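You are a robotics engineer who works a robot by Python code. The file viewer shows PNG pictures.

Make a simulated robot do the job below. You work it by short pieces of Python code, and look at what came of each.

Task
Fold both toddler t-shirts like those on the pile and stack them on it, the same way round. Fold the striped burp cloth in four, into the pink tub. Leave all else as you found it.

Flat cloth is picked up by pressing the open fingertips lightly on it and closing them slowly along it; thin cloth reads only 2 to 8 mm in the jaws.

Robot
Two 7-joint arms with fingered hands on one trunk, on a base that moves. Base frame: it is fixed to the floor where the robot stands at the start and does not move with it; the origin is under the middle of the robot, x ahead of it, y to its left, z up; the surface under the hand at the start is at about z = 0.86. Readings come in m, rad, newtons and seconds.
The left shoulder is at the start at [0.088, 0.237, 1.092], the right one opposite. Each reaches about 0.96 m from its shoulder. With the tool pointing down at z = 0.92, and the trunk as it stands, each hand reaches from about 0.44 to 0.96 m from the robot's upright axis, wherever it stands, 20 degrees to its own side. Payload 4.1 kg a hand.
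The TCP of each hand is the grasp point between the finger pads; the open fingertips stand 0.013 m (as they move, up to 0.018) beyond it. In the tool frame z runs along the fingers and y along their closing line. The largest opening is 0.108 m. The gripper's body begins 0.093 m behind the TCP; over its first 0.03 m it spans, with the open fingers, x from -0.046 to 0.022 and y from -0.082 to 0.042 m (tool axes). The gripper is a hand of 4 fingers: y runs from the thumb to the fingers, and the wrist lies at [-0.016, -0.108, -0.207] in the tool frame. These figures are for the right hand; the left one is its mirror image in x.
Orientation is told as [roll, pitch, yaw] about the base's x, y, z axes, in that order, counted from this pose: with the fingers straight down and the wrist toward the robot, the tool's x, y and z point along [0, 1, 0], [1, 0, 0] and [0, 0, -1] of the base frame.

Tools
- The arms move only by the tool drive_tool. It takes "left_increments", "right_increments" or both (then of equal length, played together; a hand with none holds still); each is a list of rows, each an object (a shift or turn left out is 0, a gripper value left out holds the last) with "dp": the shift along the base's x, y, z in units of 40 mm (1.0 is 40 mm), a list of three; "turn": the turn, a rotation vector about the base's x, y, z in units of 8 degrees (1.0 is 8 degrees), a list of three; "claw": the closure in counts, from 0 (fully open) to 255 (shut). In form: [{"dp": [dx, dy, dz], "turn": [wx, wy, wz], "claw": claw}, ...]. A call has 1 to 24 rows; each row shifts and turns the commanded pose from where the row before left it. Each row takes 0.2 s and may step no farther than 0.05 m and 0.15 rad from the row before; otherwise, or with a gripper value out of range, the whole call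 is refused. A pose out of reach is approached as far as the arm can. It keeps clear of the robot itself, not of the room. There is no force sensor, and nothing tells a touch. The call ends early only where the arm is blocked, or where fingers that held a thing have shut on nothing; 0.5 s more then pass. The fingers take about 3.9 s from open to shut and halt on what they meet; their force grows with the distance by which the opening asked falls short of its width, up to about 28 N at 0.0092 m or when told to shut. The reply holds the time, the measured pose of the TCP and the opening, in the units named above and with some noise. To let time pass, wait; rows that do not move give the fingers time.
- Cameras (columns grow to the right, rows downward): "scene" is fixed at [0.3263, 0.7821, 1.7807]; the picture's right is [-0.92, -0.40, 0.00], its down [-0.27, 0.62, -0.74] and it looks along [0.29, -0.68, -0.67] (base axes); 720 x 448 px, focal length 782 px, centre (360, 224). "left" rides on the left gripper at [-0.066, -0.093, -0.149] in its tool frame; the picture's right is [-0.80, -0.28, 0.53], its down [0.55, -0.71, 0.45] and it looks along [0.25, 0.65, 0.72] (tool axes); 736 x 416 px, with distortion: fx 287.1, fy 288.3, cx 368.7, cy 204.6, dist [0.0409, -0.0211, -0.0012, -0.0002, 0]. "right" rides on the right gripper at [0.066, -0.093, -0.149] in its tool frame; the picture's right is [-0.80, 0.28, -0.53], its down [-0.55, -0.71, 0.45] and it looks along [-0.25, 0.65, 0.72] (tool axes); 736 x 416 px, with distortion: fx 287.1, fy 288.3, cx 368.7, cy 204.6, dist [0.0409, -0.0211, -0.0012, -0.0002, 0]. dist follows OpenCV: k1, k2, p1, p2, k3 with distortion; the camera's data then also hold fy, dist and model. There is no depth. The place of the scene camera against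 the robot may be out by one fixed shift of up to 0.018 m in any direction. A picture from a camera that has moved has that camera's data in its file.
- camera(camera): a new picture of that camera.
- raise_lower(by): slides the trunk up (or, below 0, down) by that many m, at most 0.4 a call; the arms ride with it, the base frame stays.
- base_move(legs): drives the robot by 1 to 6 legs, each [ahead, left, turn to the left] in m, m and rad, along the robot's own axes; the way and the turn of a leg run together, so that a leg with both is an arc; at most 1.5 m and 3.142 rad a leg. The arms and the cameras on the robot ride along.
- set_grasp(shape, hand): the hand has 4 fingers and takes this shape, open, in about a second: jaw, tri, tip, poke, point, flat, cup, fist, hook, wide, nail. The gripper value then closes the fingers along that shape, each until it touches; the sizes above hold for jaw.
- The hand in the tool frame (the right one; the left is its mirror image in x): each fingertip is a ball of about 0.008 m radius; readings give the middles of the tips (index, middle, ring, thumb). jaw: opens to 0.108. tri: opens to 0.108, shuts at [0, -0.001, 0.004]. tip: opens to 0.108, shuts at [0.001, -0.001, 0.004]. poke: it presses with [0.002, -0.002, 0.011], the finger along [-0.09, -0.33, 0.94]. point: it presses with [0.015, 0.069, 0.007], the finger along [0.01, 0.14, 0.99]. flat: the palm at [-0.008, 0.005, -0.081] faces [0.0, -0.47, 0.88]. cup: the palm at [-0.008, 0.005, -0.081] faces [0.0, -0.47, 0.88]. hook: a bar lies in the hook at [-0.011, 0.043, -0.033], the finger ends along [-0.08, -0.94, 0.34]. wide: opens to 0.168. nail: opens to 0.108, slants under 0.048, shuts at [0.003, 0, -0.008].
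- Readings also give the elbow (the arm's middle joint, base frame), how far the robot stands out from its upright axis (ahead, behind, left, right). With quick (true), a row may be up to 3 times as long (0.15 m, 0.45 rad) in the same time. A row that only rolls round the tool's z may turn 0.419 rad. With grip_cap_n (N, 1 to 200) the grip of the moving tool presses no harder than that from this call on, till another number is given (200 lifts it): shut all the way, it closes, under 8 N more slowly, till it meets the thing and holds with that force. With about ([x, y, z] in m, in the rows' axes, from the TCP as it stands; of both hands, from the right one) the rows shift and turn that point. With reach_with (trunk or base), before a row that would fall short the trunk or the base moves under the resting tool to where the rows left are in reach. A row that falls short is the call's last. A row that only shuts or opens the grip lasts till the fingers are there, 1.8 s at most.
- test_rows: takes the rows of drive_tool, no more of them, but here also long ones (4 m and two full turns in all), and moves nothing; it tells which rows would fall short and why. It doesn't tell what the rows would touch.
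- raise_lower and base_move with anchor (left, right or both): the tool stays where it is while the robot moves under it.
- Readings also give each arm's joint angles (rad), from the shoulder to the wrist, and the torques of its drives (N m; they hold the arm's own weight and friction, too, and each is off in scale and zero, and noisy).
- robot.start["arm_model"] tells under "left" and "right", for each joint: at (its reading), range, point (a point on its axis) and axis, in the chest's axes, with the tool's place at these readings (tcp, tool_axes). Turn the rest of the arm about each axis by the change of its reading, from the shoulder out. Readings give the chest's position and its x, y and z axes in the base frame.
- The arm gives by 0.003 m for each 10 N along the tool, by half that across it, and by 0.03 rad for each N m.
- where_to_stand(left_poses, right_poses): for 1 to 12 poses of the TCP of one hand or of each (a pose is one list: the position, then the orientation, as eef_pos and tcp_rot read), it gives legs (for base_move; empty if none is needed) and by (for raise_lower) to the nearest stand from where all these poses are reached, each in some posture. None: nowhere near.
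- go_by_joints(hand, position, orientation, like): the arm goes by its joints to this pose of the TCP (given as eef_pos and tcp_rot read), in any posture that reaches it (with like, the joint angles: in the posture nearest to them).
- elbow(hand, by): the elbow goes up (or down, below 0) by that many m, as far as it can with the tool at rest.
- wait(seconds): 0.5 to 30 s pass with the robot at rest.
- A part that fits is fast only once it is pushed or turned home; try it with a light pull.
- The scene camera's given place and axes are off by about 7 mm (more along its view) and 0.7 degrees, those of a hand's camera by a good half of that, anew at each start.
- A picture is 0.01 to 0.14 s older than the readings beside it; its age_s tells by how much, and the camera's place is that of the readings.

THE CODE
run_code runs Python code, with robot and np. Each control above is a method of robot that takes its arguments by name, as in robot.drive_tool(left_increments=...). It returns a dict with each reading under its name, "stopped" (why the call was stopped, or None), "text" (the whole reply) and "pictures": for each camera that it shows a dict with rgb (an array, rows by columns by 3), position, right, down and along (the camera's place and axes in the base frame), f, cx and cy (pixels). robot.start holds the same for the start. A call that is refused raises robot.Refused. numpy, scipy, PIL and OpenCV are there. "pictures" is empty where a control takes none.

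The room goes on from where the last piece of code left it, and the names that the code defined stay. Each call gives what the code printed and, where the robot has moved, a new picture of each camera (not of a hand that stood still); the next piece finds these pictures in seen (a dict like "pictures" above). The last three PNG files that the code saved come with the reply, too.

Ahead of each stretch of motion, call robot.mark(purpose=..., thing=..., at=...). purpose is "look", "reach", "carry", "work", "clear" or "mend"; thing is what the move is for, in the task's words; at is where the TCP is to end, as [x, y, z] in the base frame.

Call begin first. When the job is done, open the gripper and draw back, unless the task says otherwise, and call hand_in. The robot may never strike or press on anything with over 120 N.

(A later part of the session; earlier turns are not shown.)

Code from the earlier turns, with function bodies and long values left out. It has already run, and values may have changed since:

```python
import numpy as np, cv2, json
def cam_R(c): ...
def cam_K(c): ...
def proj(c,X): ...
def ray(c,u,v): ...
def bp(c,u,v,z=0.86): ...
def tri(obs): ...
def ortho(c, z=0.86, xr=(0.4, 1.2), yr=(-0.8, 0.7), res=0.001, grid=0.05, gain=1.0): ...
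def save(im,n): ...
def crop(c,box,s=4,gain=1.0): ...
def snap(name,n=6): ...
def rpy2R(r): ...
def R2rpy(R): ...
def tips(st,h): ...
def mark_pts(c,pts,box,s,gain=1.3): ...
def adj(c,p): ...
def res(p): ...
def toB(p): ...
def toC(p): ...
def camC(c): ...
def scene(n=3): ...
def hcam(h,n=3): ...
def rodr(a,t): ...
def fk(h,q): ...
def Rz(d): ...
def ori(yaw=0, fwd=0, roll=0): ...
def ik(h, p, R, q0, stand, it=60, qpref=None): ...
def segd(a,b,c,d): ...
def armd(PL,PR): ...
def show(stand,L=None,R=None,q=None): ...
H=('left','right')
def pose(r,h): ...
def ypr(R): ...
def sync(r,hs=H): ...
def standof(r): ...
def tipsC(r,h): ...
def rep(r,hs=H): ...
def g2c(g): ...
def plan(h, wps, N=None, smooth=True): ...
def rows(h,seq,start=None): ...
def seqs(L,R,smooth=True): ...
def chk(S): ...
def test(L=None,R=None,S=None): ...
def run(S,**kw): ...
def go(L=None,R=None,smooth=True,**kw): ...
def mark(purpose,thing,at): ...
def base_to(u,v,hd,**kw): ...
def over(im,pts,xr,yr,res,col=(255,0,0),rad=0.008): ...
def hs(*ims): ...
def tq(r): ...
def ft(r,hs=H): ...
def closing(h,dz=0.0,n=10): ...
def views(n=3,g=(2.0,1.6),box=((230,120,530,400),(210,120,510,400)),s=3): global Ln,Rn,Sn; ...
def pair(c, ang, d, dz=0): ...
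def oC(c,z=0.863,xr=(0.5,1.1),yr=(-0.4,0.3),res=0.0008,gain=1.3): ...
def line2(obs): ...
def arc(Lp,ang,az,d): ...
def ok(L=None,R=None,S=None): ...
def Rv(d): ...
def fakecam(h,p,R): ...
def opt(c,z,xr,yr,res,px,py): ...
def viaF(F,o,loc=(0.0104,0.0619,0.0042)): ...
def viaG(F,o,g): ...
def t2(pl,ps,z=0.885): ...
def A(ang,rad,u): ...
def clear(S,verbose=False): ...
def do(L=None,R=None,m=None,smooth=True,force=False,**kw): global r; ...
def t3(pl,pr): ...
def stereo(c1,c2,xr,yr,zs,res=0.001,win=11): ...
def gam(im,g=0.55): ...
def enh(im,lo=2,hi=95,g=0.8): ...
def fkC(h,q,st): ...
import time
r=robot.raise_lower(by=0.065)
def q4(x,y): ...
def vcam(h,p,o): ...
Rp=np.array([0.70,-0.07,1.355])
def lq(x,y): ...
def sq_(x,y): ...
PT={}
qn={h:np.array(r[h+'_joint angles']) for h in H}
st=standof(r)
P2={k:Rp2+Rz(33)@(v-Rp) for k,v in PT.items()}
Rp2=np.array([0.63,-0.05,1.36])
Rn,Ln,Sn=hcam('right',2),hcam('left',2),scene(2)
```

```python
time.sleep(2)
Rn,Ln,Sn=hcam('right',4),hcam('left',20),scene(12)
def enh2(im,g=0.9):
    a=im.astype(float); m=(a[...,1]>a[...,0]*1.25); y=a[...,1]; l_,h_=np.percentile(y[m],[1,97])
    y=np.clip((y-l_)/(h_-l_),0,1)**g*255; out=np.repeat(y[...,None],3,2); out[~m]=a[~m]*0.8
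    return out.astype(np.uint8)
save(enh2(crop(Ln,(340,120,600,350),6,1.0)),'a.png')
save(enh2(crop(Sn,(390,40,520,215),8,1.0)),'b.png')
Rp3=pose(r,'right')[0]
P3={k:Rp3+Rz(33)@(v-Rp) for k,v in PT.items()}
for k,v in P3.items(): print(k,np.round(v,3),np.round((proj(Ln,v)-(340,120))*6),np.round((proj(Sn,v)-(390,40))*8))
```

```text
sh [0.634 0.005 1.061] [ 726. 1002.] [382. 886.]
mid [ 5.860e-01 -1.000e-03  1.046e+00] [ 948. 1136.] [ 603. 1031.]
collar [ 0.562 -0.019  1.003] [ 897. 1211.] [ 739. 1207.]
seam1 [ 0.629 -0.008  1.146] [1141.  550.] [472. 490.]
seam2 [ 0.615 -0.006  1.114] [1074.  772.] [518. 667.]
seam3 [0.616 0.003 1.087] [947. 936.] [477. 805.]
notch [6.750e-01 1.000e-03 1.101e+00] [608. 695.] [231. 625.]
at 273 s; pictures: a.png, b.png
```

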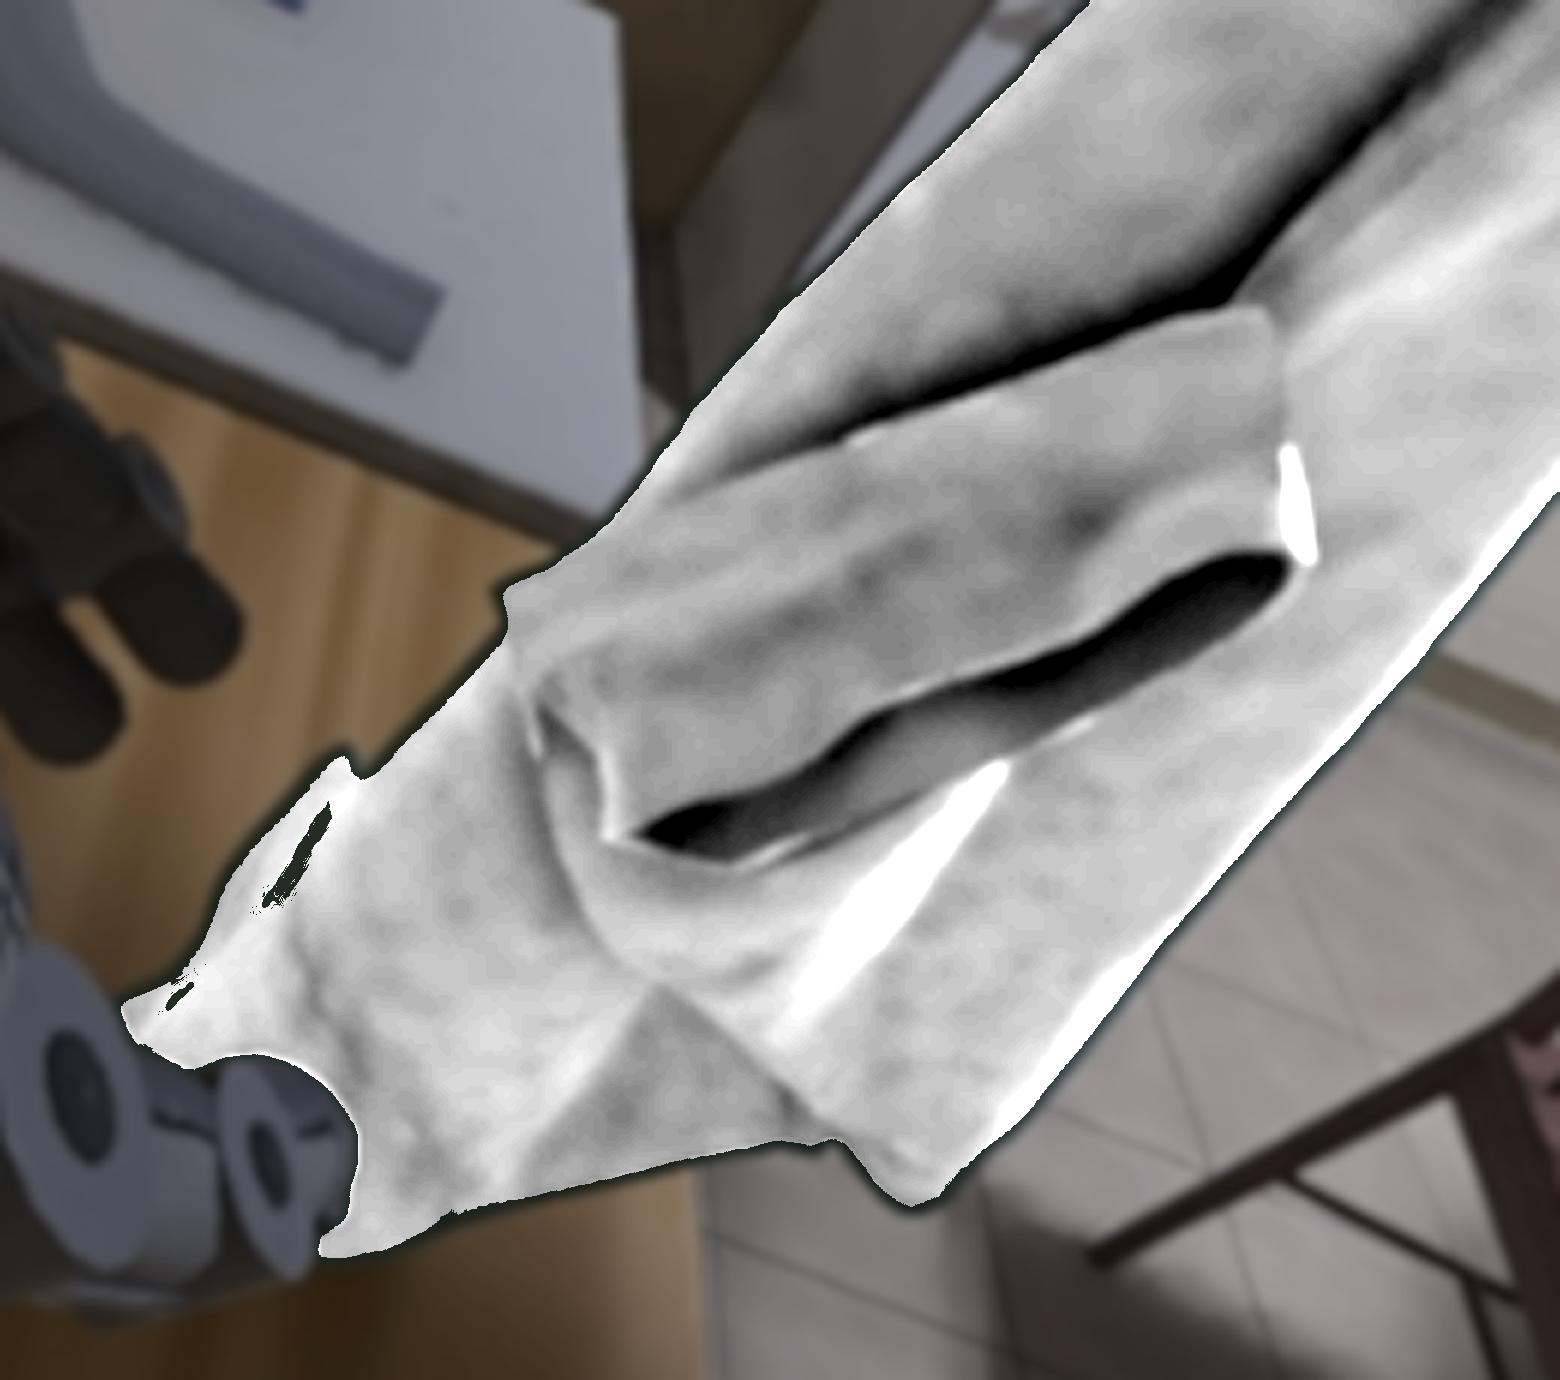

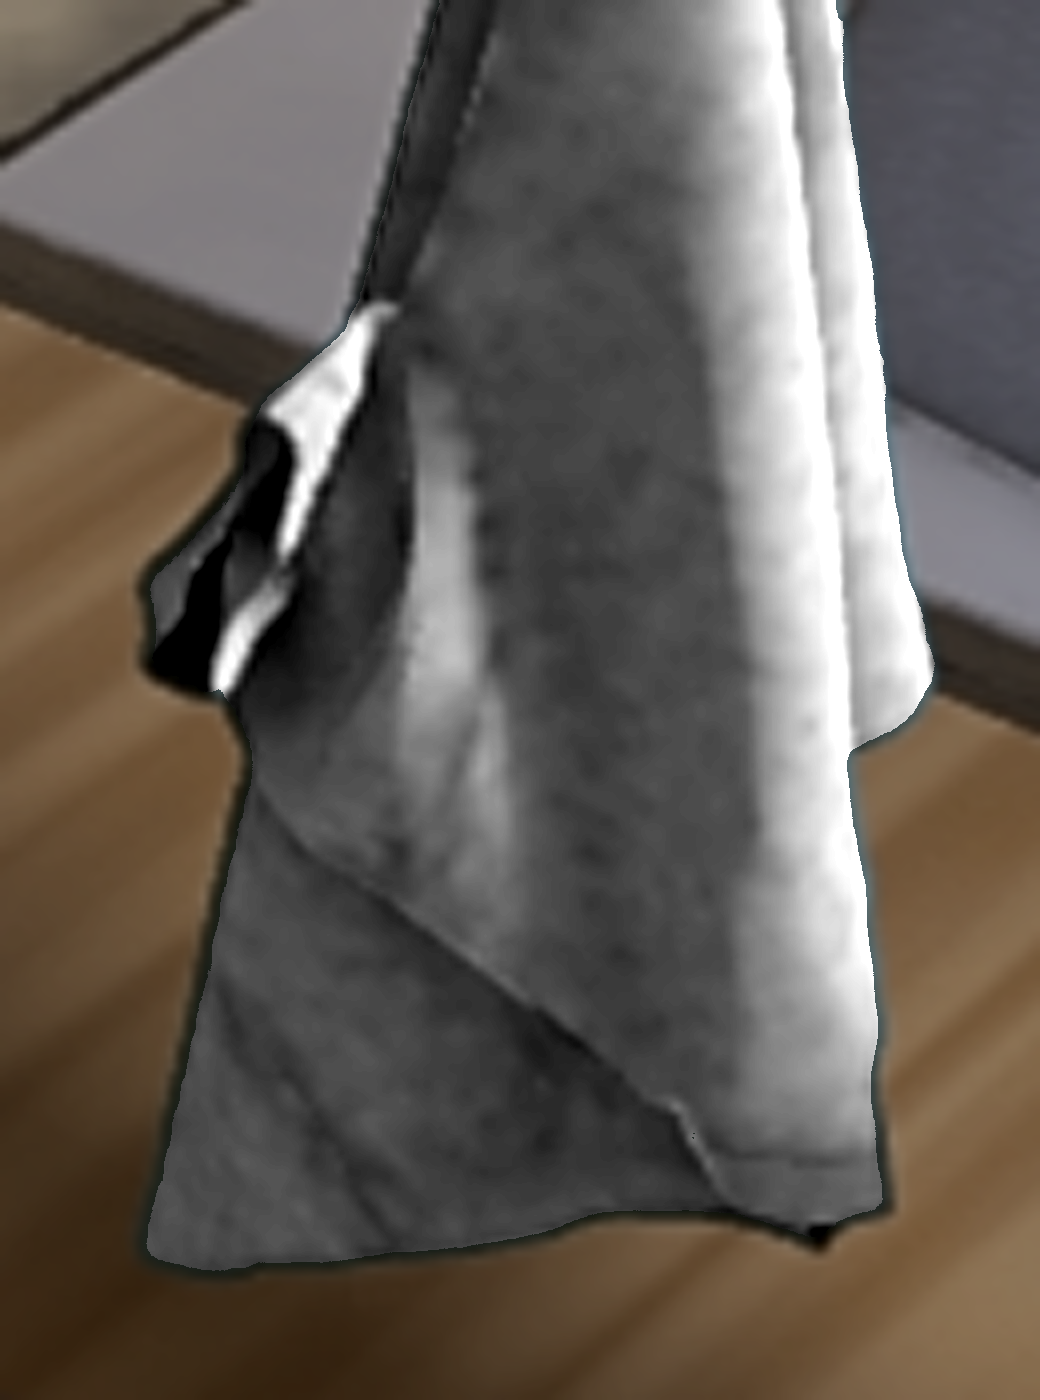

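```python
def lq(x,y): return (340+x/6,120+y/6)
def sq_(x,y): return (390+x/8,40+y/8)
for n,a,b in [('cuff under',(1300,560),(275,425)),('cuff tip',(625,835),(148,665)),('collar tip',(835,1140),(680,1100)),('collarfold',(915,1205),(885,1205)),('opp shoulder',(450,1212),(400,1250)),('opp seam',(300,930),(220,990)),('edge1',(600,930),(300,850)),('edge2',(700,1020),(450,945))]:
    p,e=tri([(Ln,*lq(*a)),(Sn,*sq_(*b))]); print(n,np.round(p,3),np.round(e,1).tolist(),np.linalg.norm(p-Rp3).round(3))
# epipolar sweep for shoulder edge
for b in [(260,795),(330,868),(420,925),(500,980),(600,1055)]:
    d=ray(Sn,*sq_(*b)); best=None
    edge=np.array([(540,700),(545,800),(565,870),(600,935),(650,980),(720,1040),(790,1100),(835,1140)],float)
    ee=np.vstack([np.linspace(edge[i],edge[i+1],20) for i in range(len(edge)-1)])
    for t in np.arange(1.0,1.4,0.001):
        p=Sn['position']+t*d; x=(proj(Ln,p)-(340,120))*6; dd=np.linalg.norm(ee-x,axis=1).min()
        if best is None or dd<best[0]: best=(dd,p)
    print(b,round(best[0],1),np.round(best[1],3),np.linalg.norm(best[1]-Rp3).round(3))
qn={h:np.array(r[h+'_joint angles']) for h in H}
for p,o in [((0.70,0.03,1.06),(-68,0,-85)),((0.62,0.0,1.065),(-68,0,-85)),((0.62,0.0,1.065),(-75,0,-85))]: show(st,(p,o),None,qn)
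```

```text
cuff under [0.646 0.033 1.172] [[0.4, -1.4], [-0.1, 0.6]] 0.206
cuff tip [0.675 0.028 1.105] [[0.5, -1.1], [-0.2, 0.5]] 0.271
collar tip [ 0.581 -0.022  1.015] [[1.2, -2.5], [-1.0, 1.6]] 0.35
collarfold [ 0.544 -0.039  0.992] [[2.5, -5.3], [-2.4, 3.5]] 0.378
opp shoulder [ 0.631 -0.01   0.963] [[-0.9, 1.6], [0.8, -0.9]] 0.399
opp seam [ 0.682 -0.019  1.004] [[-2.8, 5.2], [2.2, -3.0]] 0.362
edge1 [0.654 0.003 1.06 ] [[-0.7, 1.6], [0.5, -0.8]] 0.306
edge2 [ 0.626 -0.007  1.042] [[0.2, -0.5], [-0.1, 0.3]] 0.321
(260, 795) 1.4 [0.662 0.007 1.07 ] 0.297
(330, 868) 1.0 [0.645 0.007 1.06 ] 0.306
(420, 925) 1.8 [ 0.633 -0.008  1.044] 0.319
(500, 980) 1.2 [ 0.62  -0.019  1.03 ] 0.332
(600, 1055) 1.9 [ 0.601 -0.027  1.016] 0.347
  left ((0.7, 0.03, 1.06), (-68, 0, -85)) err 0.057 14.1 [ 1.39  0.21  0.16  0.23  1.53 -1.98 -0.31] elbow [0.52 0.22 1.23] wrist [0.85 0.21 1.15]
  left ((0.62, 0.0, 1.065), (-68, 0, -85)) err 0.000 0.0 [ 0.93  0.37 -0.44  1.09  2.23 -1.66  0.18] elbow [0.46 0.31 1.08] wrist [0.77 0.18 1.07]
  left ((0.62, 0.0, 1.065), (-75, 0, -85)) err 0.000 0.0 [ 1.03  0.33 -0.52  0.91  2.29 -1.79  0.08] elbow [0.48 0.28 1.11] wrist [0.79 0.16 1.07]
at 273 s; pictures: none, as the robot has not moved
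```

```python
def sweep(cs,pxs,cl,poly,tr):
    poly=np.array(poly,float); ee=np.vstack([np.linspace(poly[i],poly[i+1],30) for i in range(len(poly)-1)]); out=[]
    for b in pxs:
        d=ray(cs,*b); P=cs['position']+np.arange(*tr,0.0005)[:,None]*d; X=proj(cl,P)
        D=np.linalg.norm(X[:,None]-ee[None],axis=2).min(1); i=D.argmin(); out.append(P[i]); print(np.round(b),round(D[i],1),np.round(P[i],3))
    return out
sweep(Sn,[sq_(*b) for b in [(440,0),(400,150),(362,290),(248,790),(235,860),(215,990),(180,1100)]],Ln,[lq(*a) for a in [(1090,0),(790,300),(650,470),(510,650),(440,715),(360,780),(230,880),(125,1010)]],(1.0,1.45))
print('U bend')
sweep(Sn,[sq_(*b) for b in [(150,590),(225,700),(248,750)]],Ln,[lq(*a) for a in [(700,490),(505,600),(520,690),(545,800),(565,870)]],(1.0,1.45))
for p,o in [((0.69,0.015,1.072),(-58,0,-70)),((0.64,0.005,1.072),(-58,0,-70)),((0.69,0.015,1.072),(-62,0,-65))]: show(st,(p,o),None,qn)
```

```text
[445.  40.] 39.0 [ 0.675 -0.057  1.208]
[440.  59.] 0.6 [ 0.666 -0.033  1.191]
[435.  76.] 0.2 [ 0.672 -0.032  1.16 ]
[421. 139.] 0.1 [ 0.687 -0.026  1.041]
[419. 148.] 0.2 [ 0.691 -0.029  1.02 ]
[417. 164.] 0.5 [ 0.696 -0.031  0.983]
[412. 178.] 5.2 [ 0.7   -0.026  0.955]
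U bend
[409. 114.] 0.2 [0.691 0.006 1.105]
[418. 128.] 0.0 [6.750e-01 1.000e-03 1.083e+00]
[421. 134.] 0.1 [0.669 0.002 1.075]
  left ((0.69, 0.015, 1.072), (-58, 0, -70)) err 0.000 0.0 [ 1.03  0.42 -0.44  1.03  2.05 -1.56  0.08] elbow [0.48 0.32 1.12] wrist [0.8  0.21 1.13]
  left ((0.64, 0.005, 1.072), (-58, 0, -70)) err 0.000 0.0 [ 0.91  0.5  -0.48  1.35  2.08 -1.43  0.21] elbow [0.45 0.35 1.09] wrist [0.75 0.2  1.13]
  left ((0.69, 0.015, 1.072), (-62, 0, -65)) err 0.000 0.0 [ 1.09  0.42 -0.48  0.99  2.04 -1.61  0.  ] elbow [0.48 0.31 1.14] wrist [0.81 0.2  1.14]
at 273 s; pictures: none, as the robot has not moved
```

```python
do(L=[(5,(0.712,0.014,1.065),(-58,0,-68),0.032),(9,(0.668,0.009,1.063),(-58,0,-70),None),(13,(0.631,0.006,1.069),None,None)],m=('reach','teal t-shirt'))
Rn,Ln,Sn=hcam('right',2),hcam('left',6),scene(4)
save(hs(gam(crop(Ln,(270,130,510,370),4,1.5),0.7),gam(crop(Sn,(340,20,530,260),4,1.3),0.7)),'a.png')
```

```text
t 276.2 stopped: None stand [ 0.049 -0.002  0.144  1.255]
  left [0.6307 0.0073 1.0707] [-57.7  -0.1 -70. ] d [-0.3  1.3  1.7] gap 0.0332 tipz [1.0693 1.0515 1.0378 1.0597] q [ 0.84  0.48 -0.41  1.48  2.   -1.44  0.3 ] elb [0.44 0.36 1.06]
at 277 s; pictures: scene, left, a.png
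```

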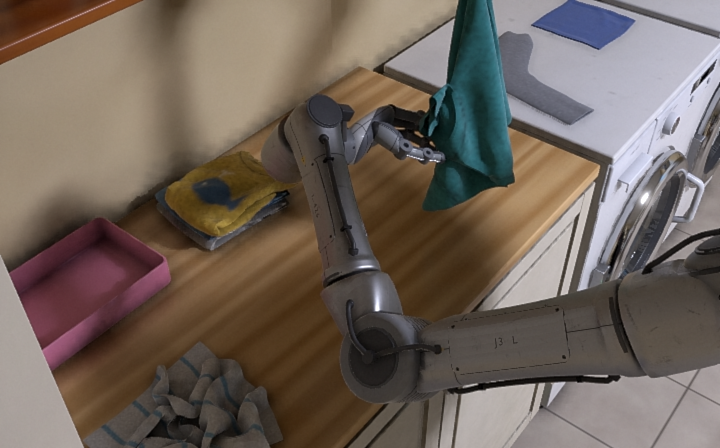

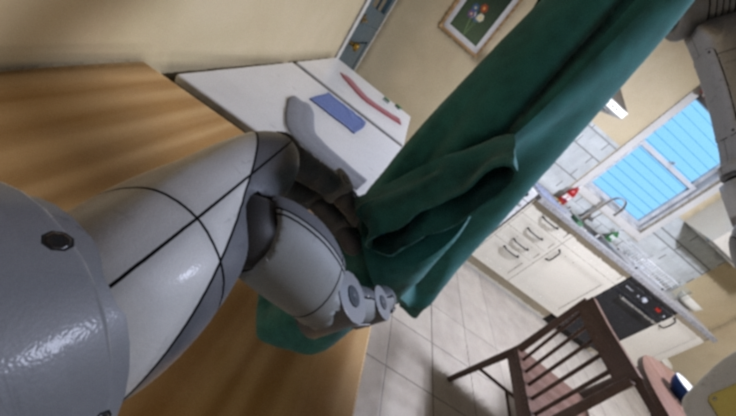

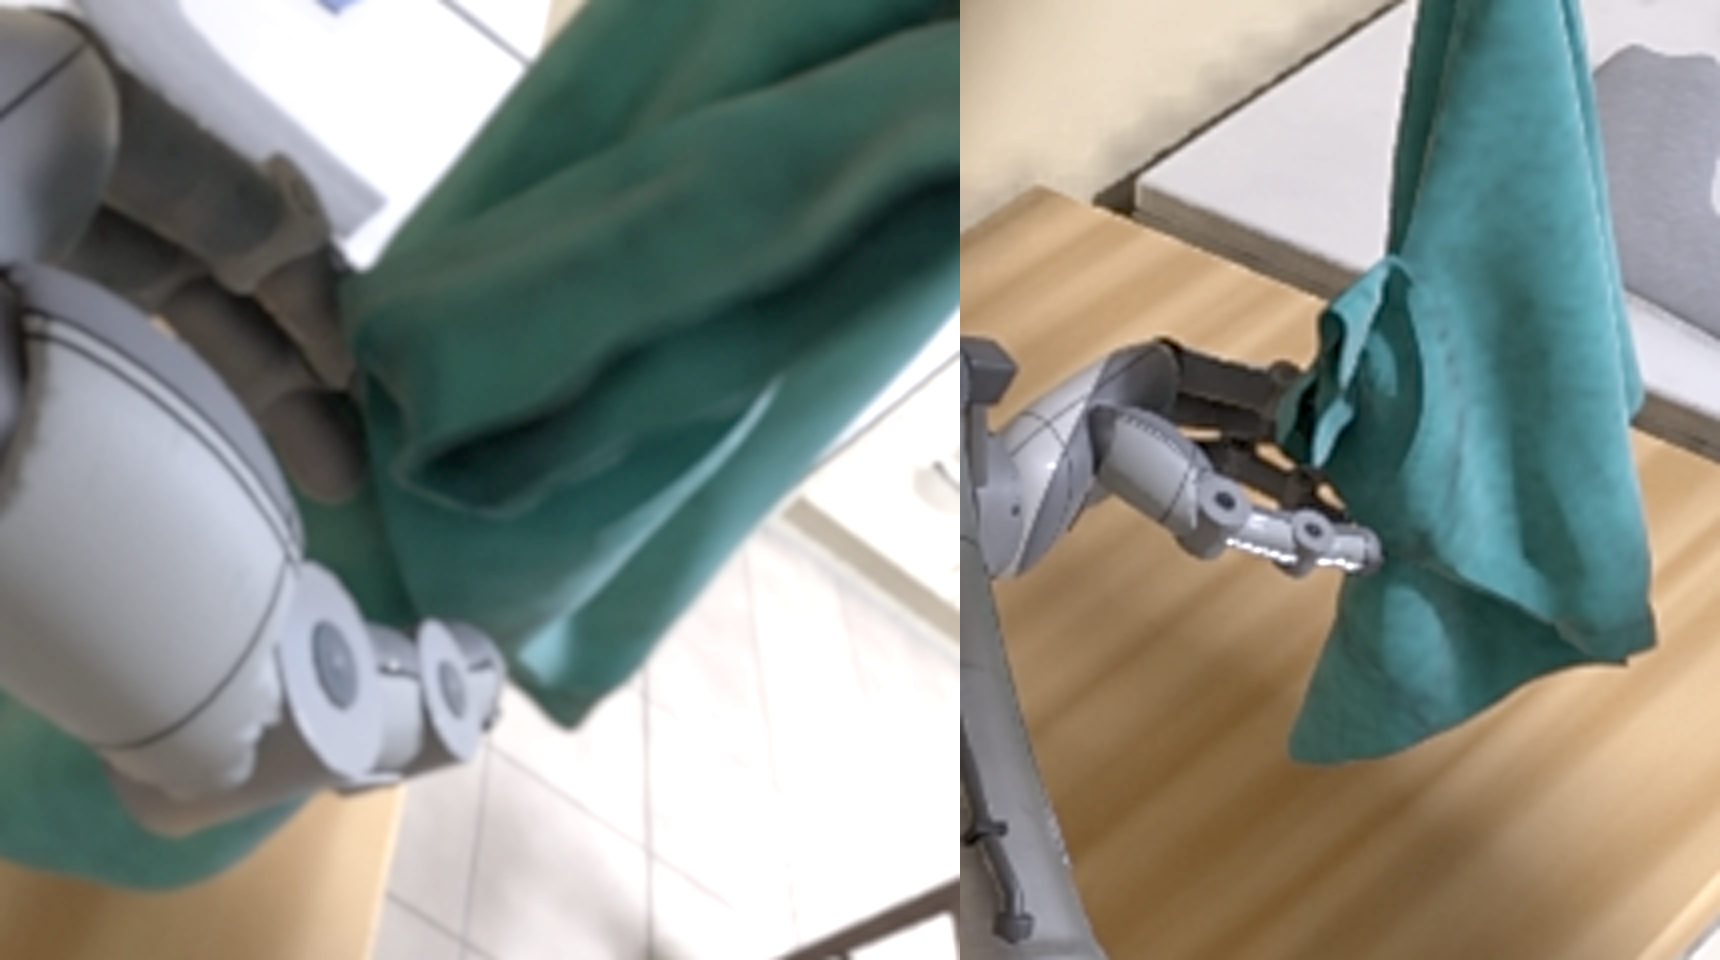

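```python
E=sweep(Sn,[(340+(x-960)/4,20+y/4) for x,y in [(1330,475),(1350,505),(1375,535),(1410,565),(1480,592)]],Ln,[(270+x/4,130+y/4) for x,y in [(345,290),(360,400),(385,540),(420,630),(500,680),(560,720)]],(1.0,1.45))
Pt,Rt=pose(r,'left')
print(np.round((np.array(E)-Pt)@Rt,3)); print(np.round((tipsC(r,'left')-Pt)@Rt,3))
save(hs(enh2(crop(Ln,(320,170,440,320),7,1.0)),enh2(crop(Sn,(390,70,510,220),7,1.0))),'a.png')
```

```text
[432. 139.] 0.2 [0.642 0.009 1.082]
[438. 146.] 0.1 [0.633 0.008 1.071]
[444. 154.] 0.1 [0.622 0.007 1.061]
[452. 161.] 1.8 [ 0.611 -0.003  1.046]
[470. 168.] 0.1 [ 0.58  -0.005  1.047]
[[-0.007  0.005 -0.014]
 [ 0.     0.001 -0.002]
 [ 0.006 -0.004  0.011]
 [ 0.015 -0.002  0.029]
 [ 0.005 -0.016  0.054]]
[[-0.009  0.024  0.004]
 [ 0.01   0.024  0.004]
 [ 0.026  0.025  0.   ]
 [ 0.002 -0.024  0.003]]
at 277 s; pictures: a.png
```

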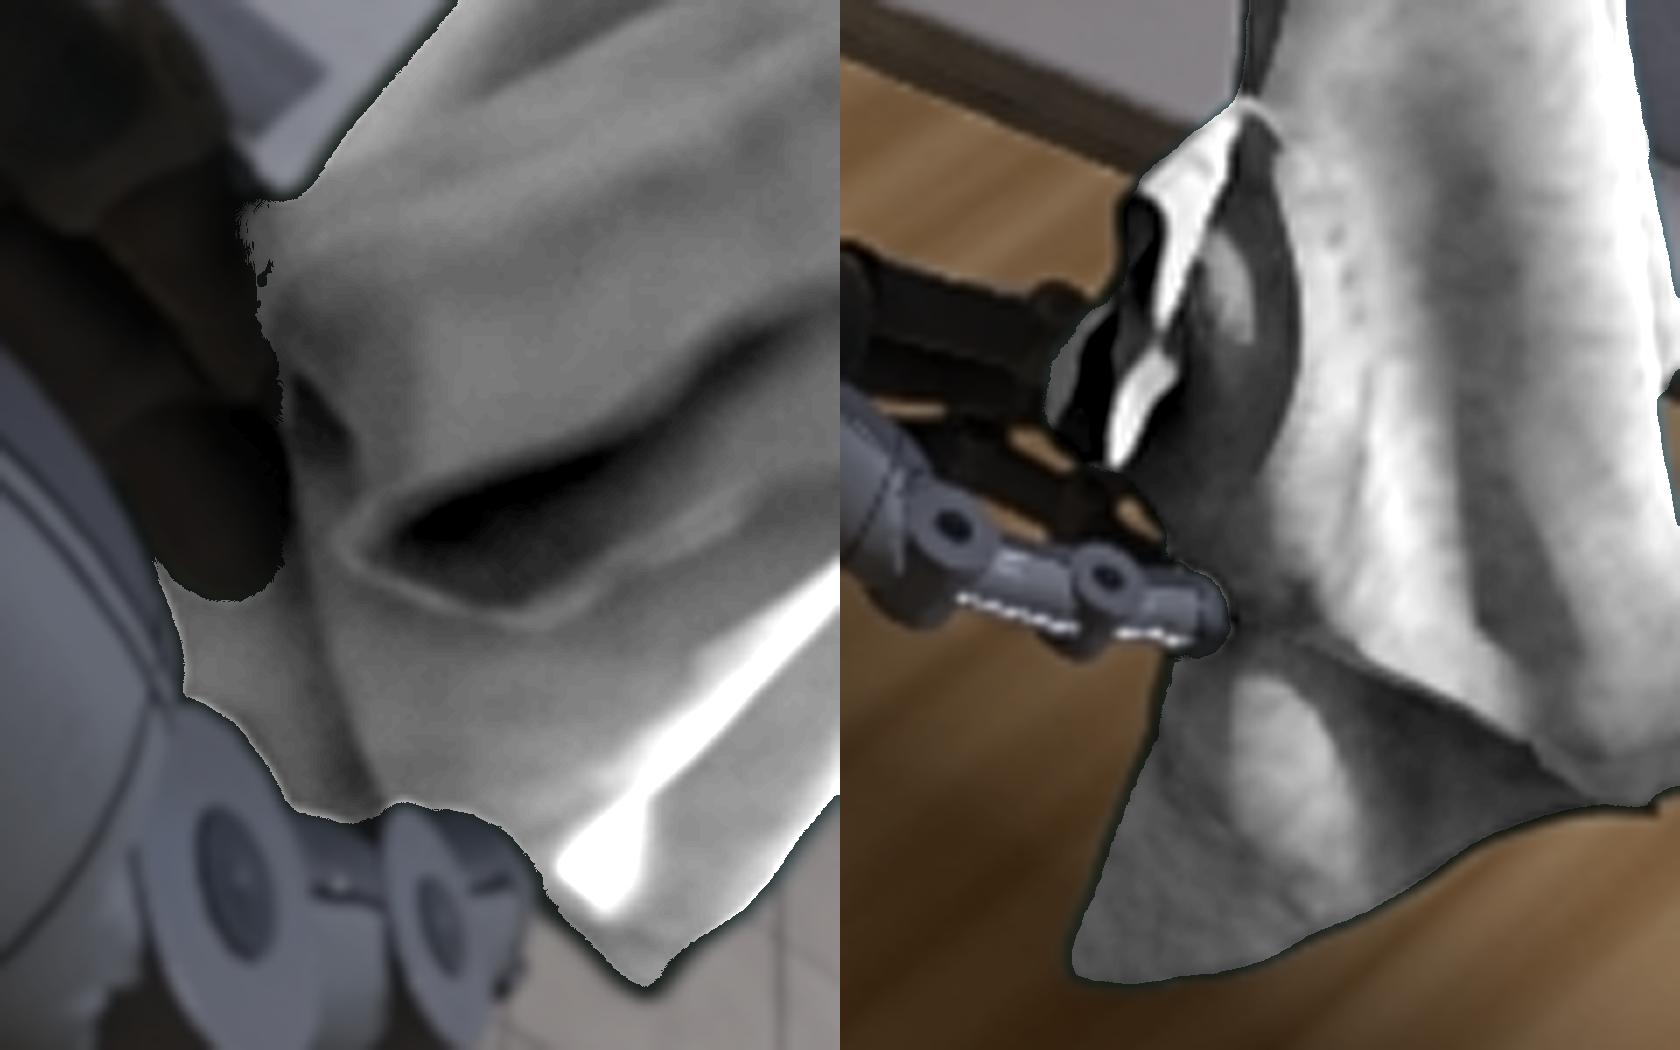

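```python
do(L=[(3,(0.623,0.006,1.089),None,0.029),(8,(0.622,0.005,1.09),None,0.012),(10,None,None,0.0),(13,None,None,None)],m=('reach','teal t-shirt'))
Rn,Ln,Sn=hcam('right',2),hcam('left',6),scene(4)
save(hs(gam(crop(Ln,(270,130,510,370),4,1.5),0.7),gam(crop(Sn,(340,20,530,260),4,1.3),0.7)),'a.png')
```

```text
t 282.2 stopped: None stand [ 0.049 -0.002  0.144  1.255]
  left [0.6217 0.0054 1.092 ] [-57.7  -0.1 -70.1] d [-0.3  0.4  2. ] gap 0.0032 tipz [1.0916 1.0738 1.0578 1.087 ] q [ 0.84  0.5  -0.4   1.55  2.01 -1.43  0.36] elb [0.44 0.37 1.06]
at 283 s; pictures: scene, left, a.png
```

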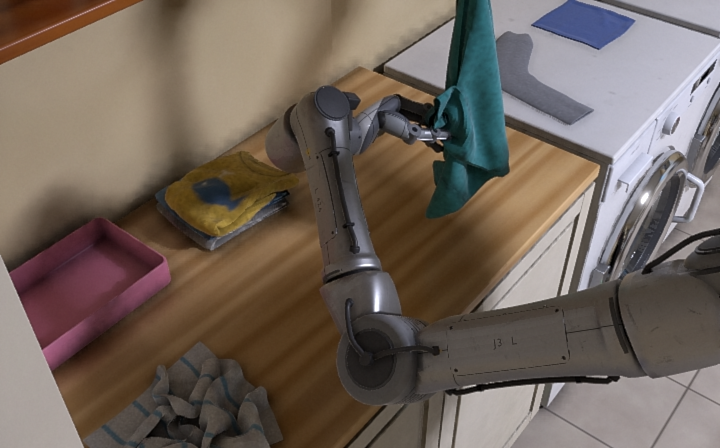

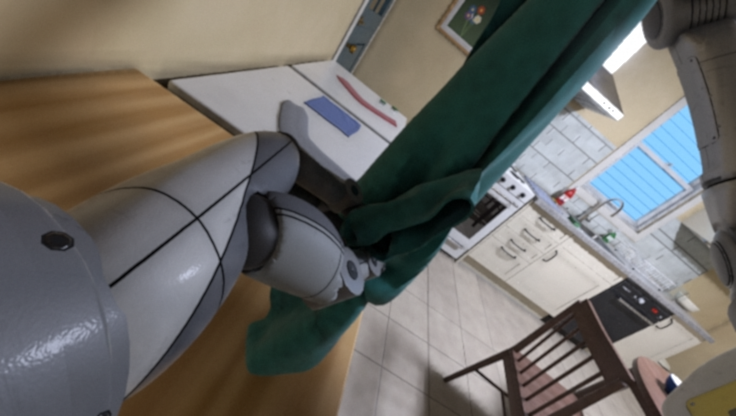

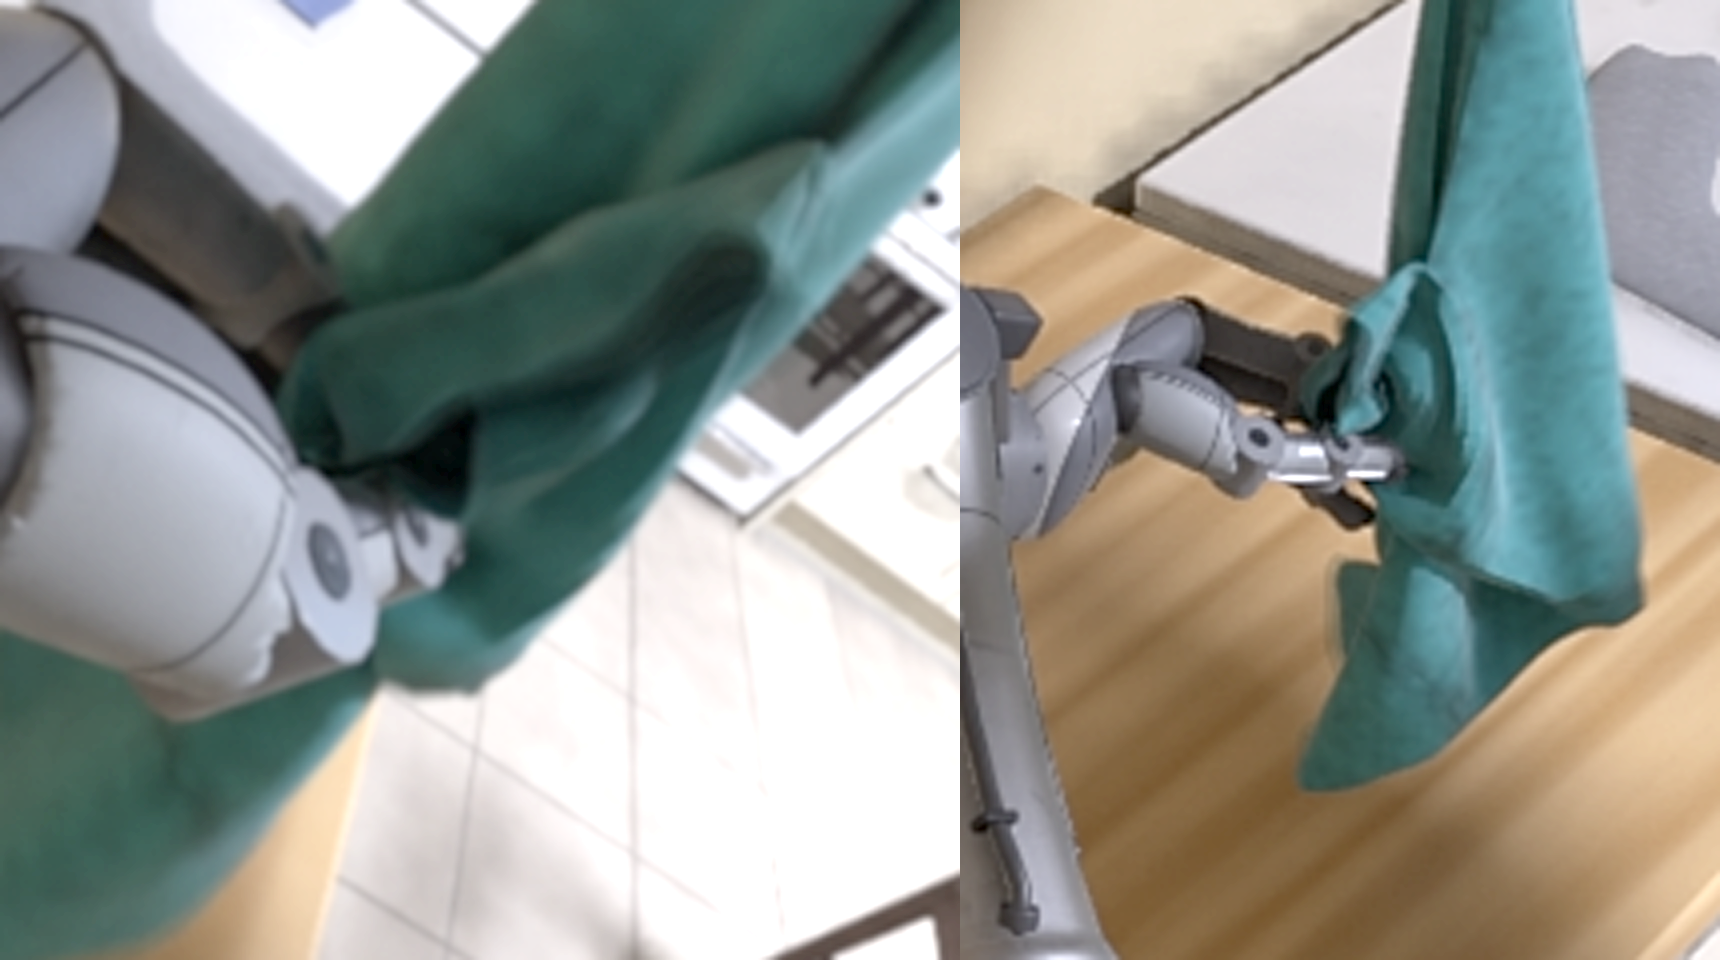

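```python
Lw=[];Rw=[]
for k,(ang,az,rp,lo,ro) in enumerate([(28,75,(0.63,-0.07,1.35),(-48,3,-55),(36,16,-2)),(55,82,(0.635,-0.10,1.335),(-35,9,-33),(24,16,2)),(86,90,(0.645,-0.135,1.315),(-16,15,-8),(10,15,8))]):
    rp=np.array(rp); lp=arc(rp,ang,az,0.27)
    Lw.append((6*(k+1),lp,lo,None)); Rw.append((6*(k+1),rp,ro,None))
print([np.round(w[1],3) for w in Lw])
do(L=Lw,R=Rw,m=('work','teal t-shirt'))
time.sleep(2)
Rn,Ln,Sn=hcam('right',3),hcam('left',2),scene(2)
save(gam(np.vstack([crop(Ln,(0,0,736,416),2,1.3),crop(Rn,(0,0,736,416),2,1.8)]),0.7),'h.png')
```

```text
[array([0.663, 0.052, 1.112]), array([0.666, 0.119, 1.18 ]), array([0.645, 0.134, 1.296])]
t 289.3 stopped: None stand [ 0.049 -0.002  0.144  1.255]
  left [0.6441 0.135  1.2976] [-15.8  15.3  -8.3] d [-0.9  0.7  1.4] gap 0.0007 tipz [1.2896 1.2872 1.2864 1.29  ] q [ 1.19  0.99 -0.49  2.3   1.12 -1.59  1.12] elb [0.43 0.49 1.25]
  right [ 0.6437 -0.1353  1.3159] [ 9.9 14.9  7.7] d [-1.3 -0.3  0.9] gap 0.0032 tipz [1.3074 1.305  1.3038 1.3076] q [ 2.09  1.35 -1.57  1.94 -1.64  0.97 -2.1 ] elb [ 0.33 -0.5   1.48]
at 290 s; pictures: scene, right, left, h.png
```

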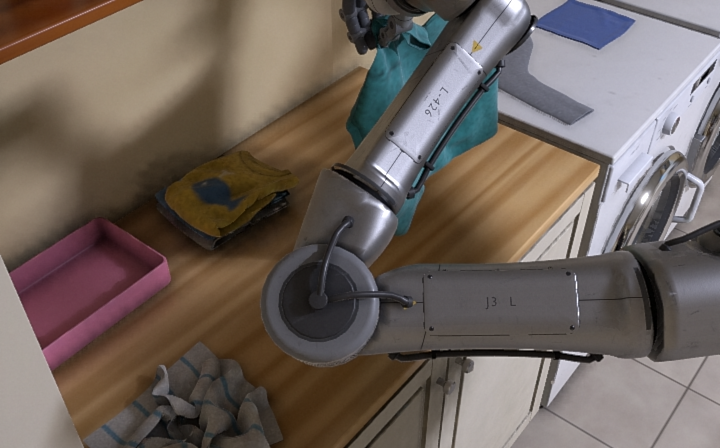

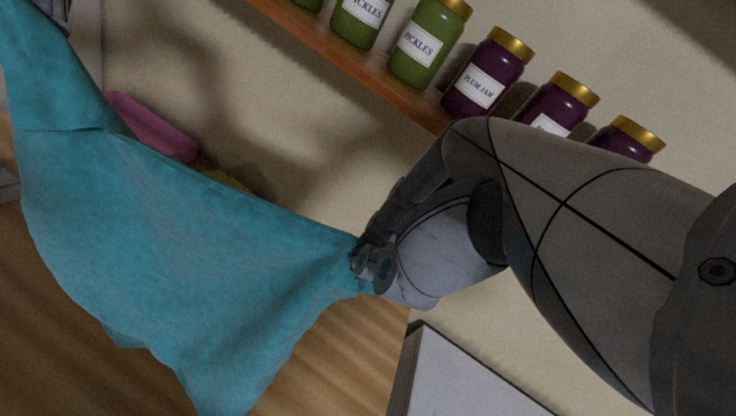

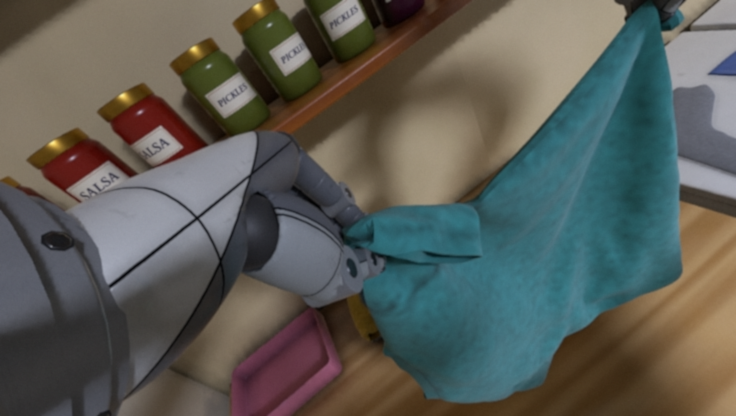

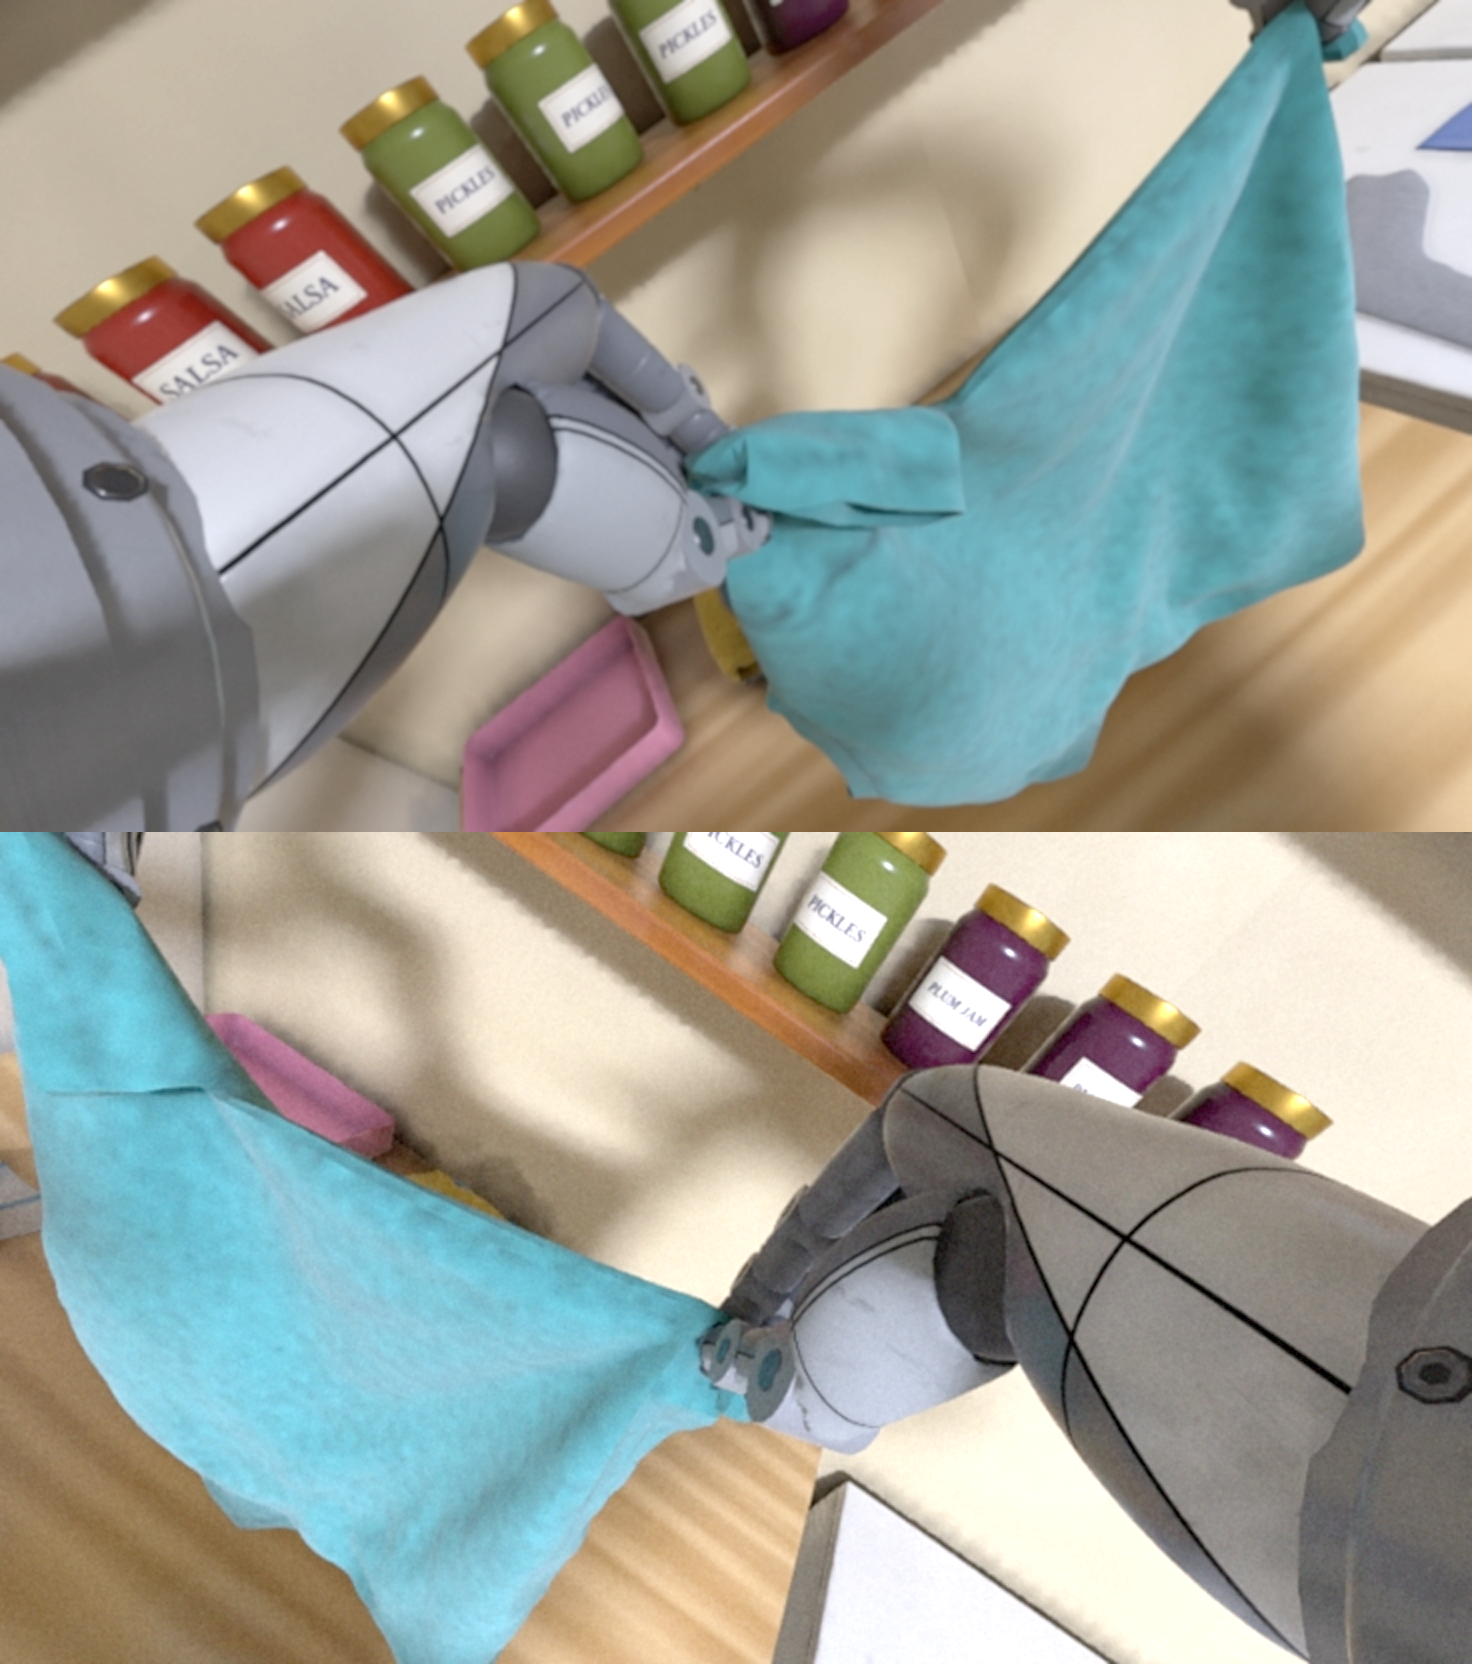

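```python
time.sleep(2)
Rn,Ln,Sn=hcam('right',8),hcam('left',8),scene(8)
save(enh2(crop(Ln,(330,0,720,416),4,1.0)),'a.png')
save(enh2(crop(Sn,(330,0,520,250),6,1.0)),'b.png')
save(enh2(crop(Rn,(0,0,400,416),4,1.0)),'c.png')
```

```text
at 290 s; pictures: a.png, b.png, c.png
```

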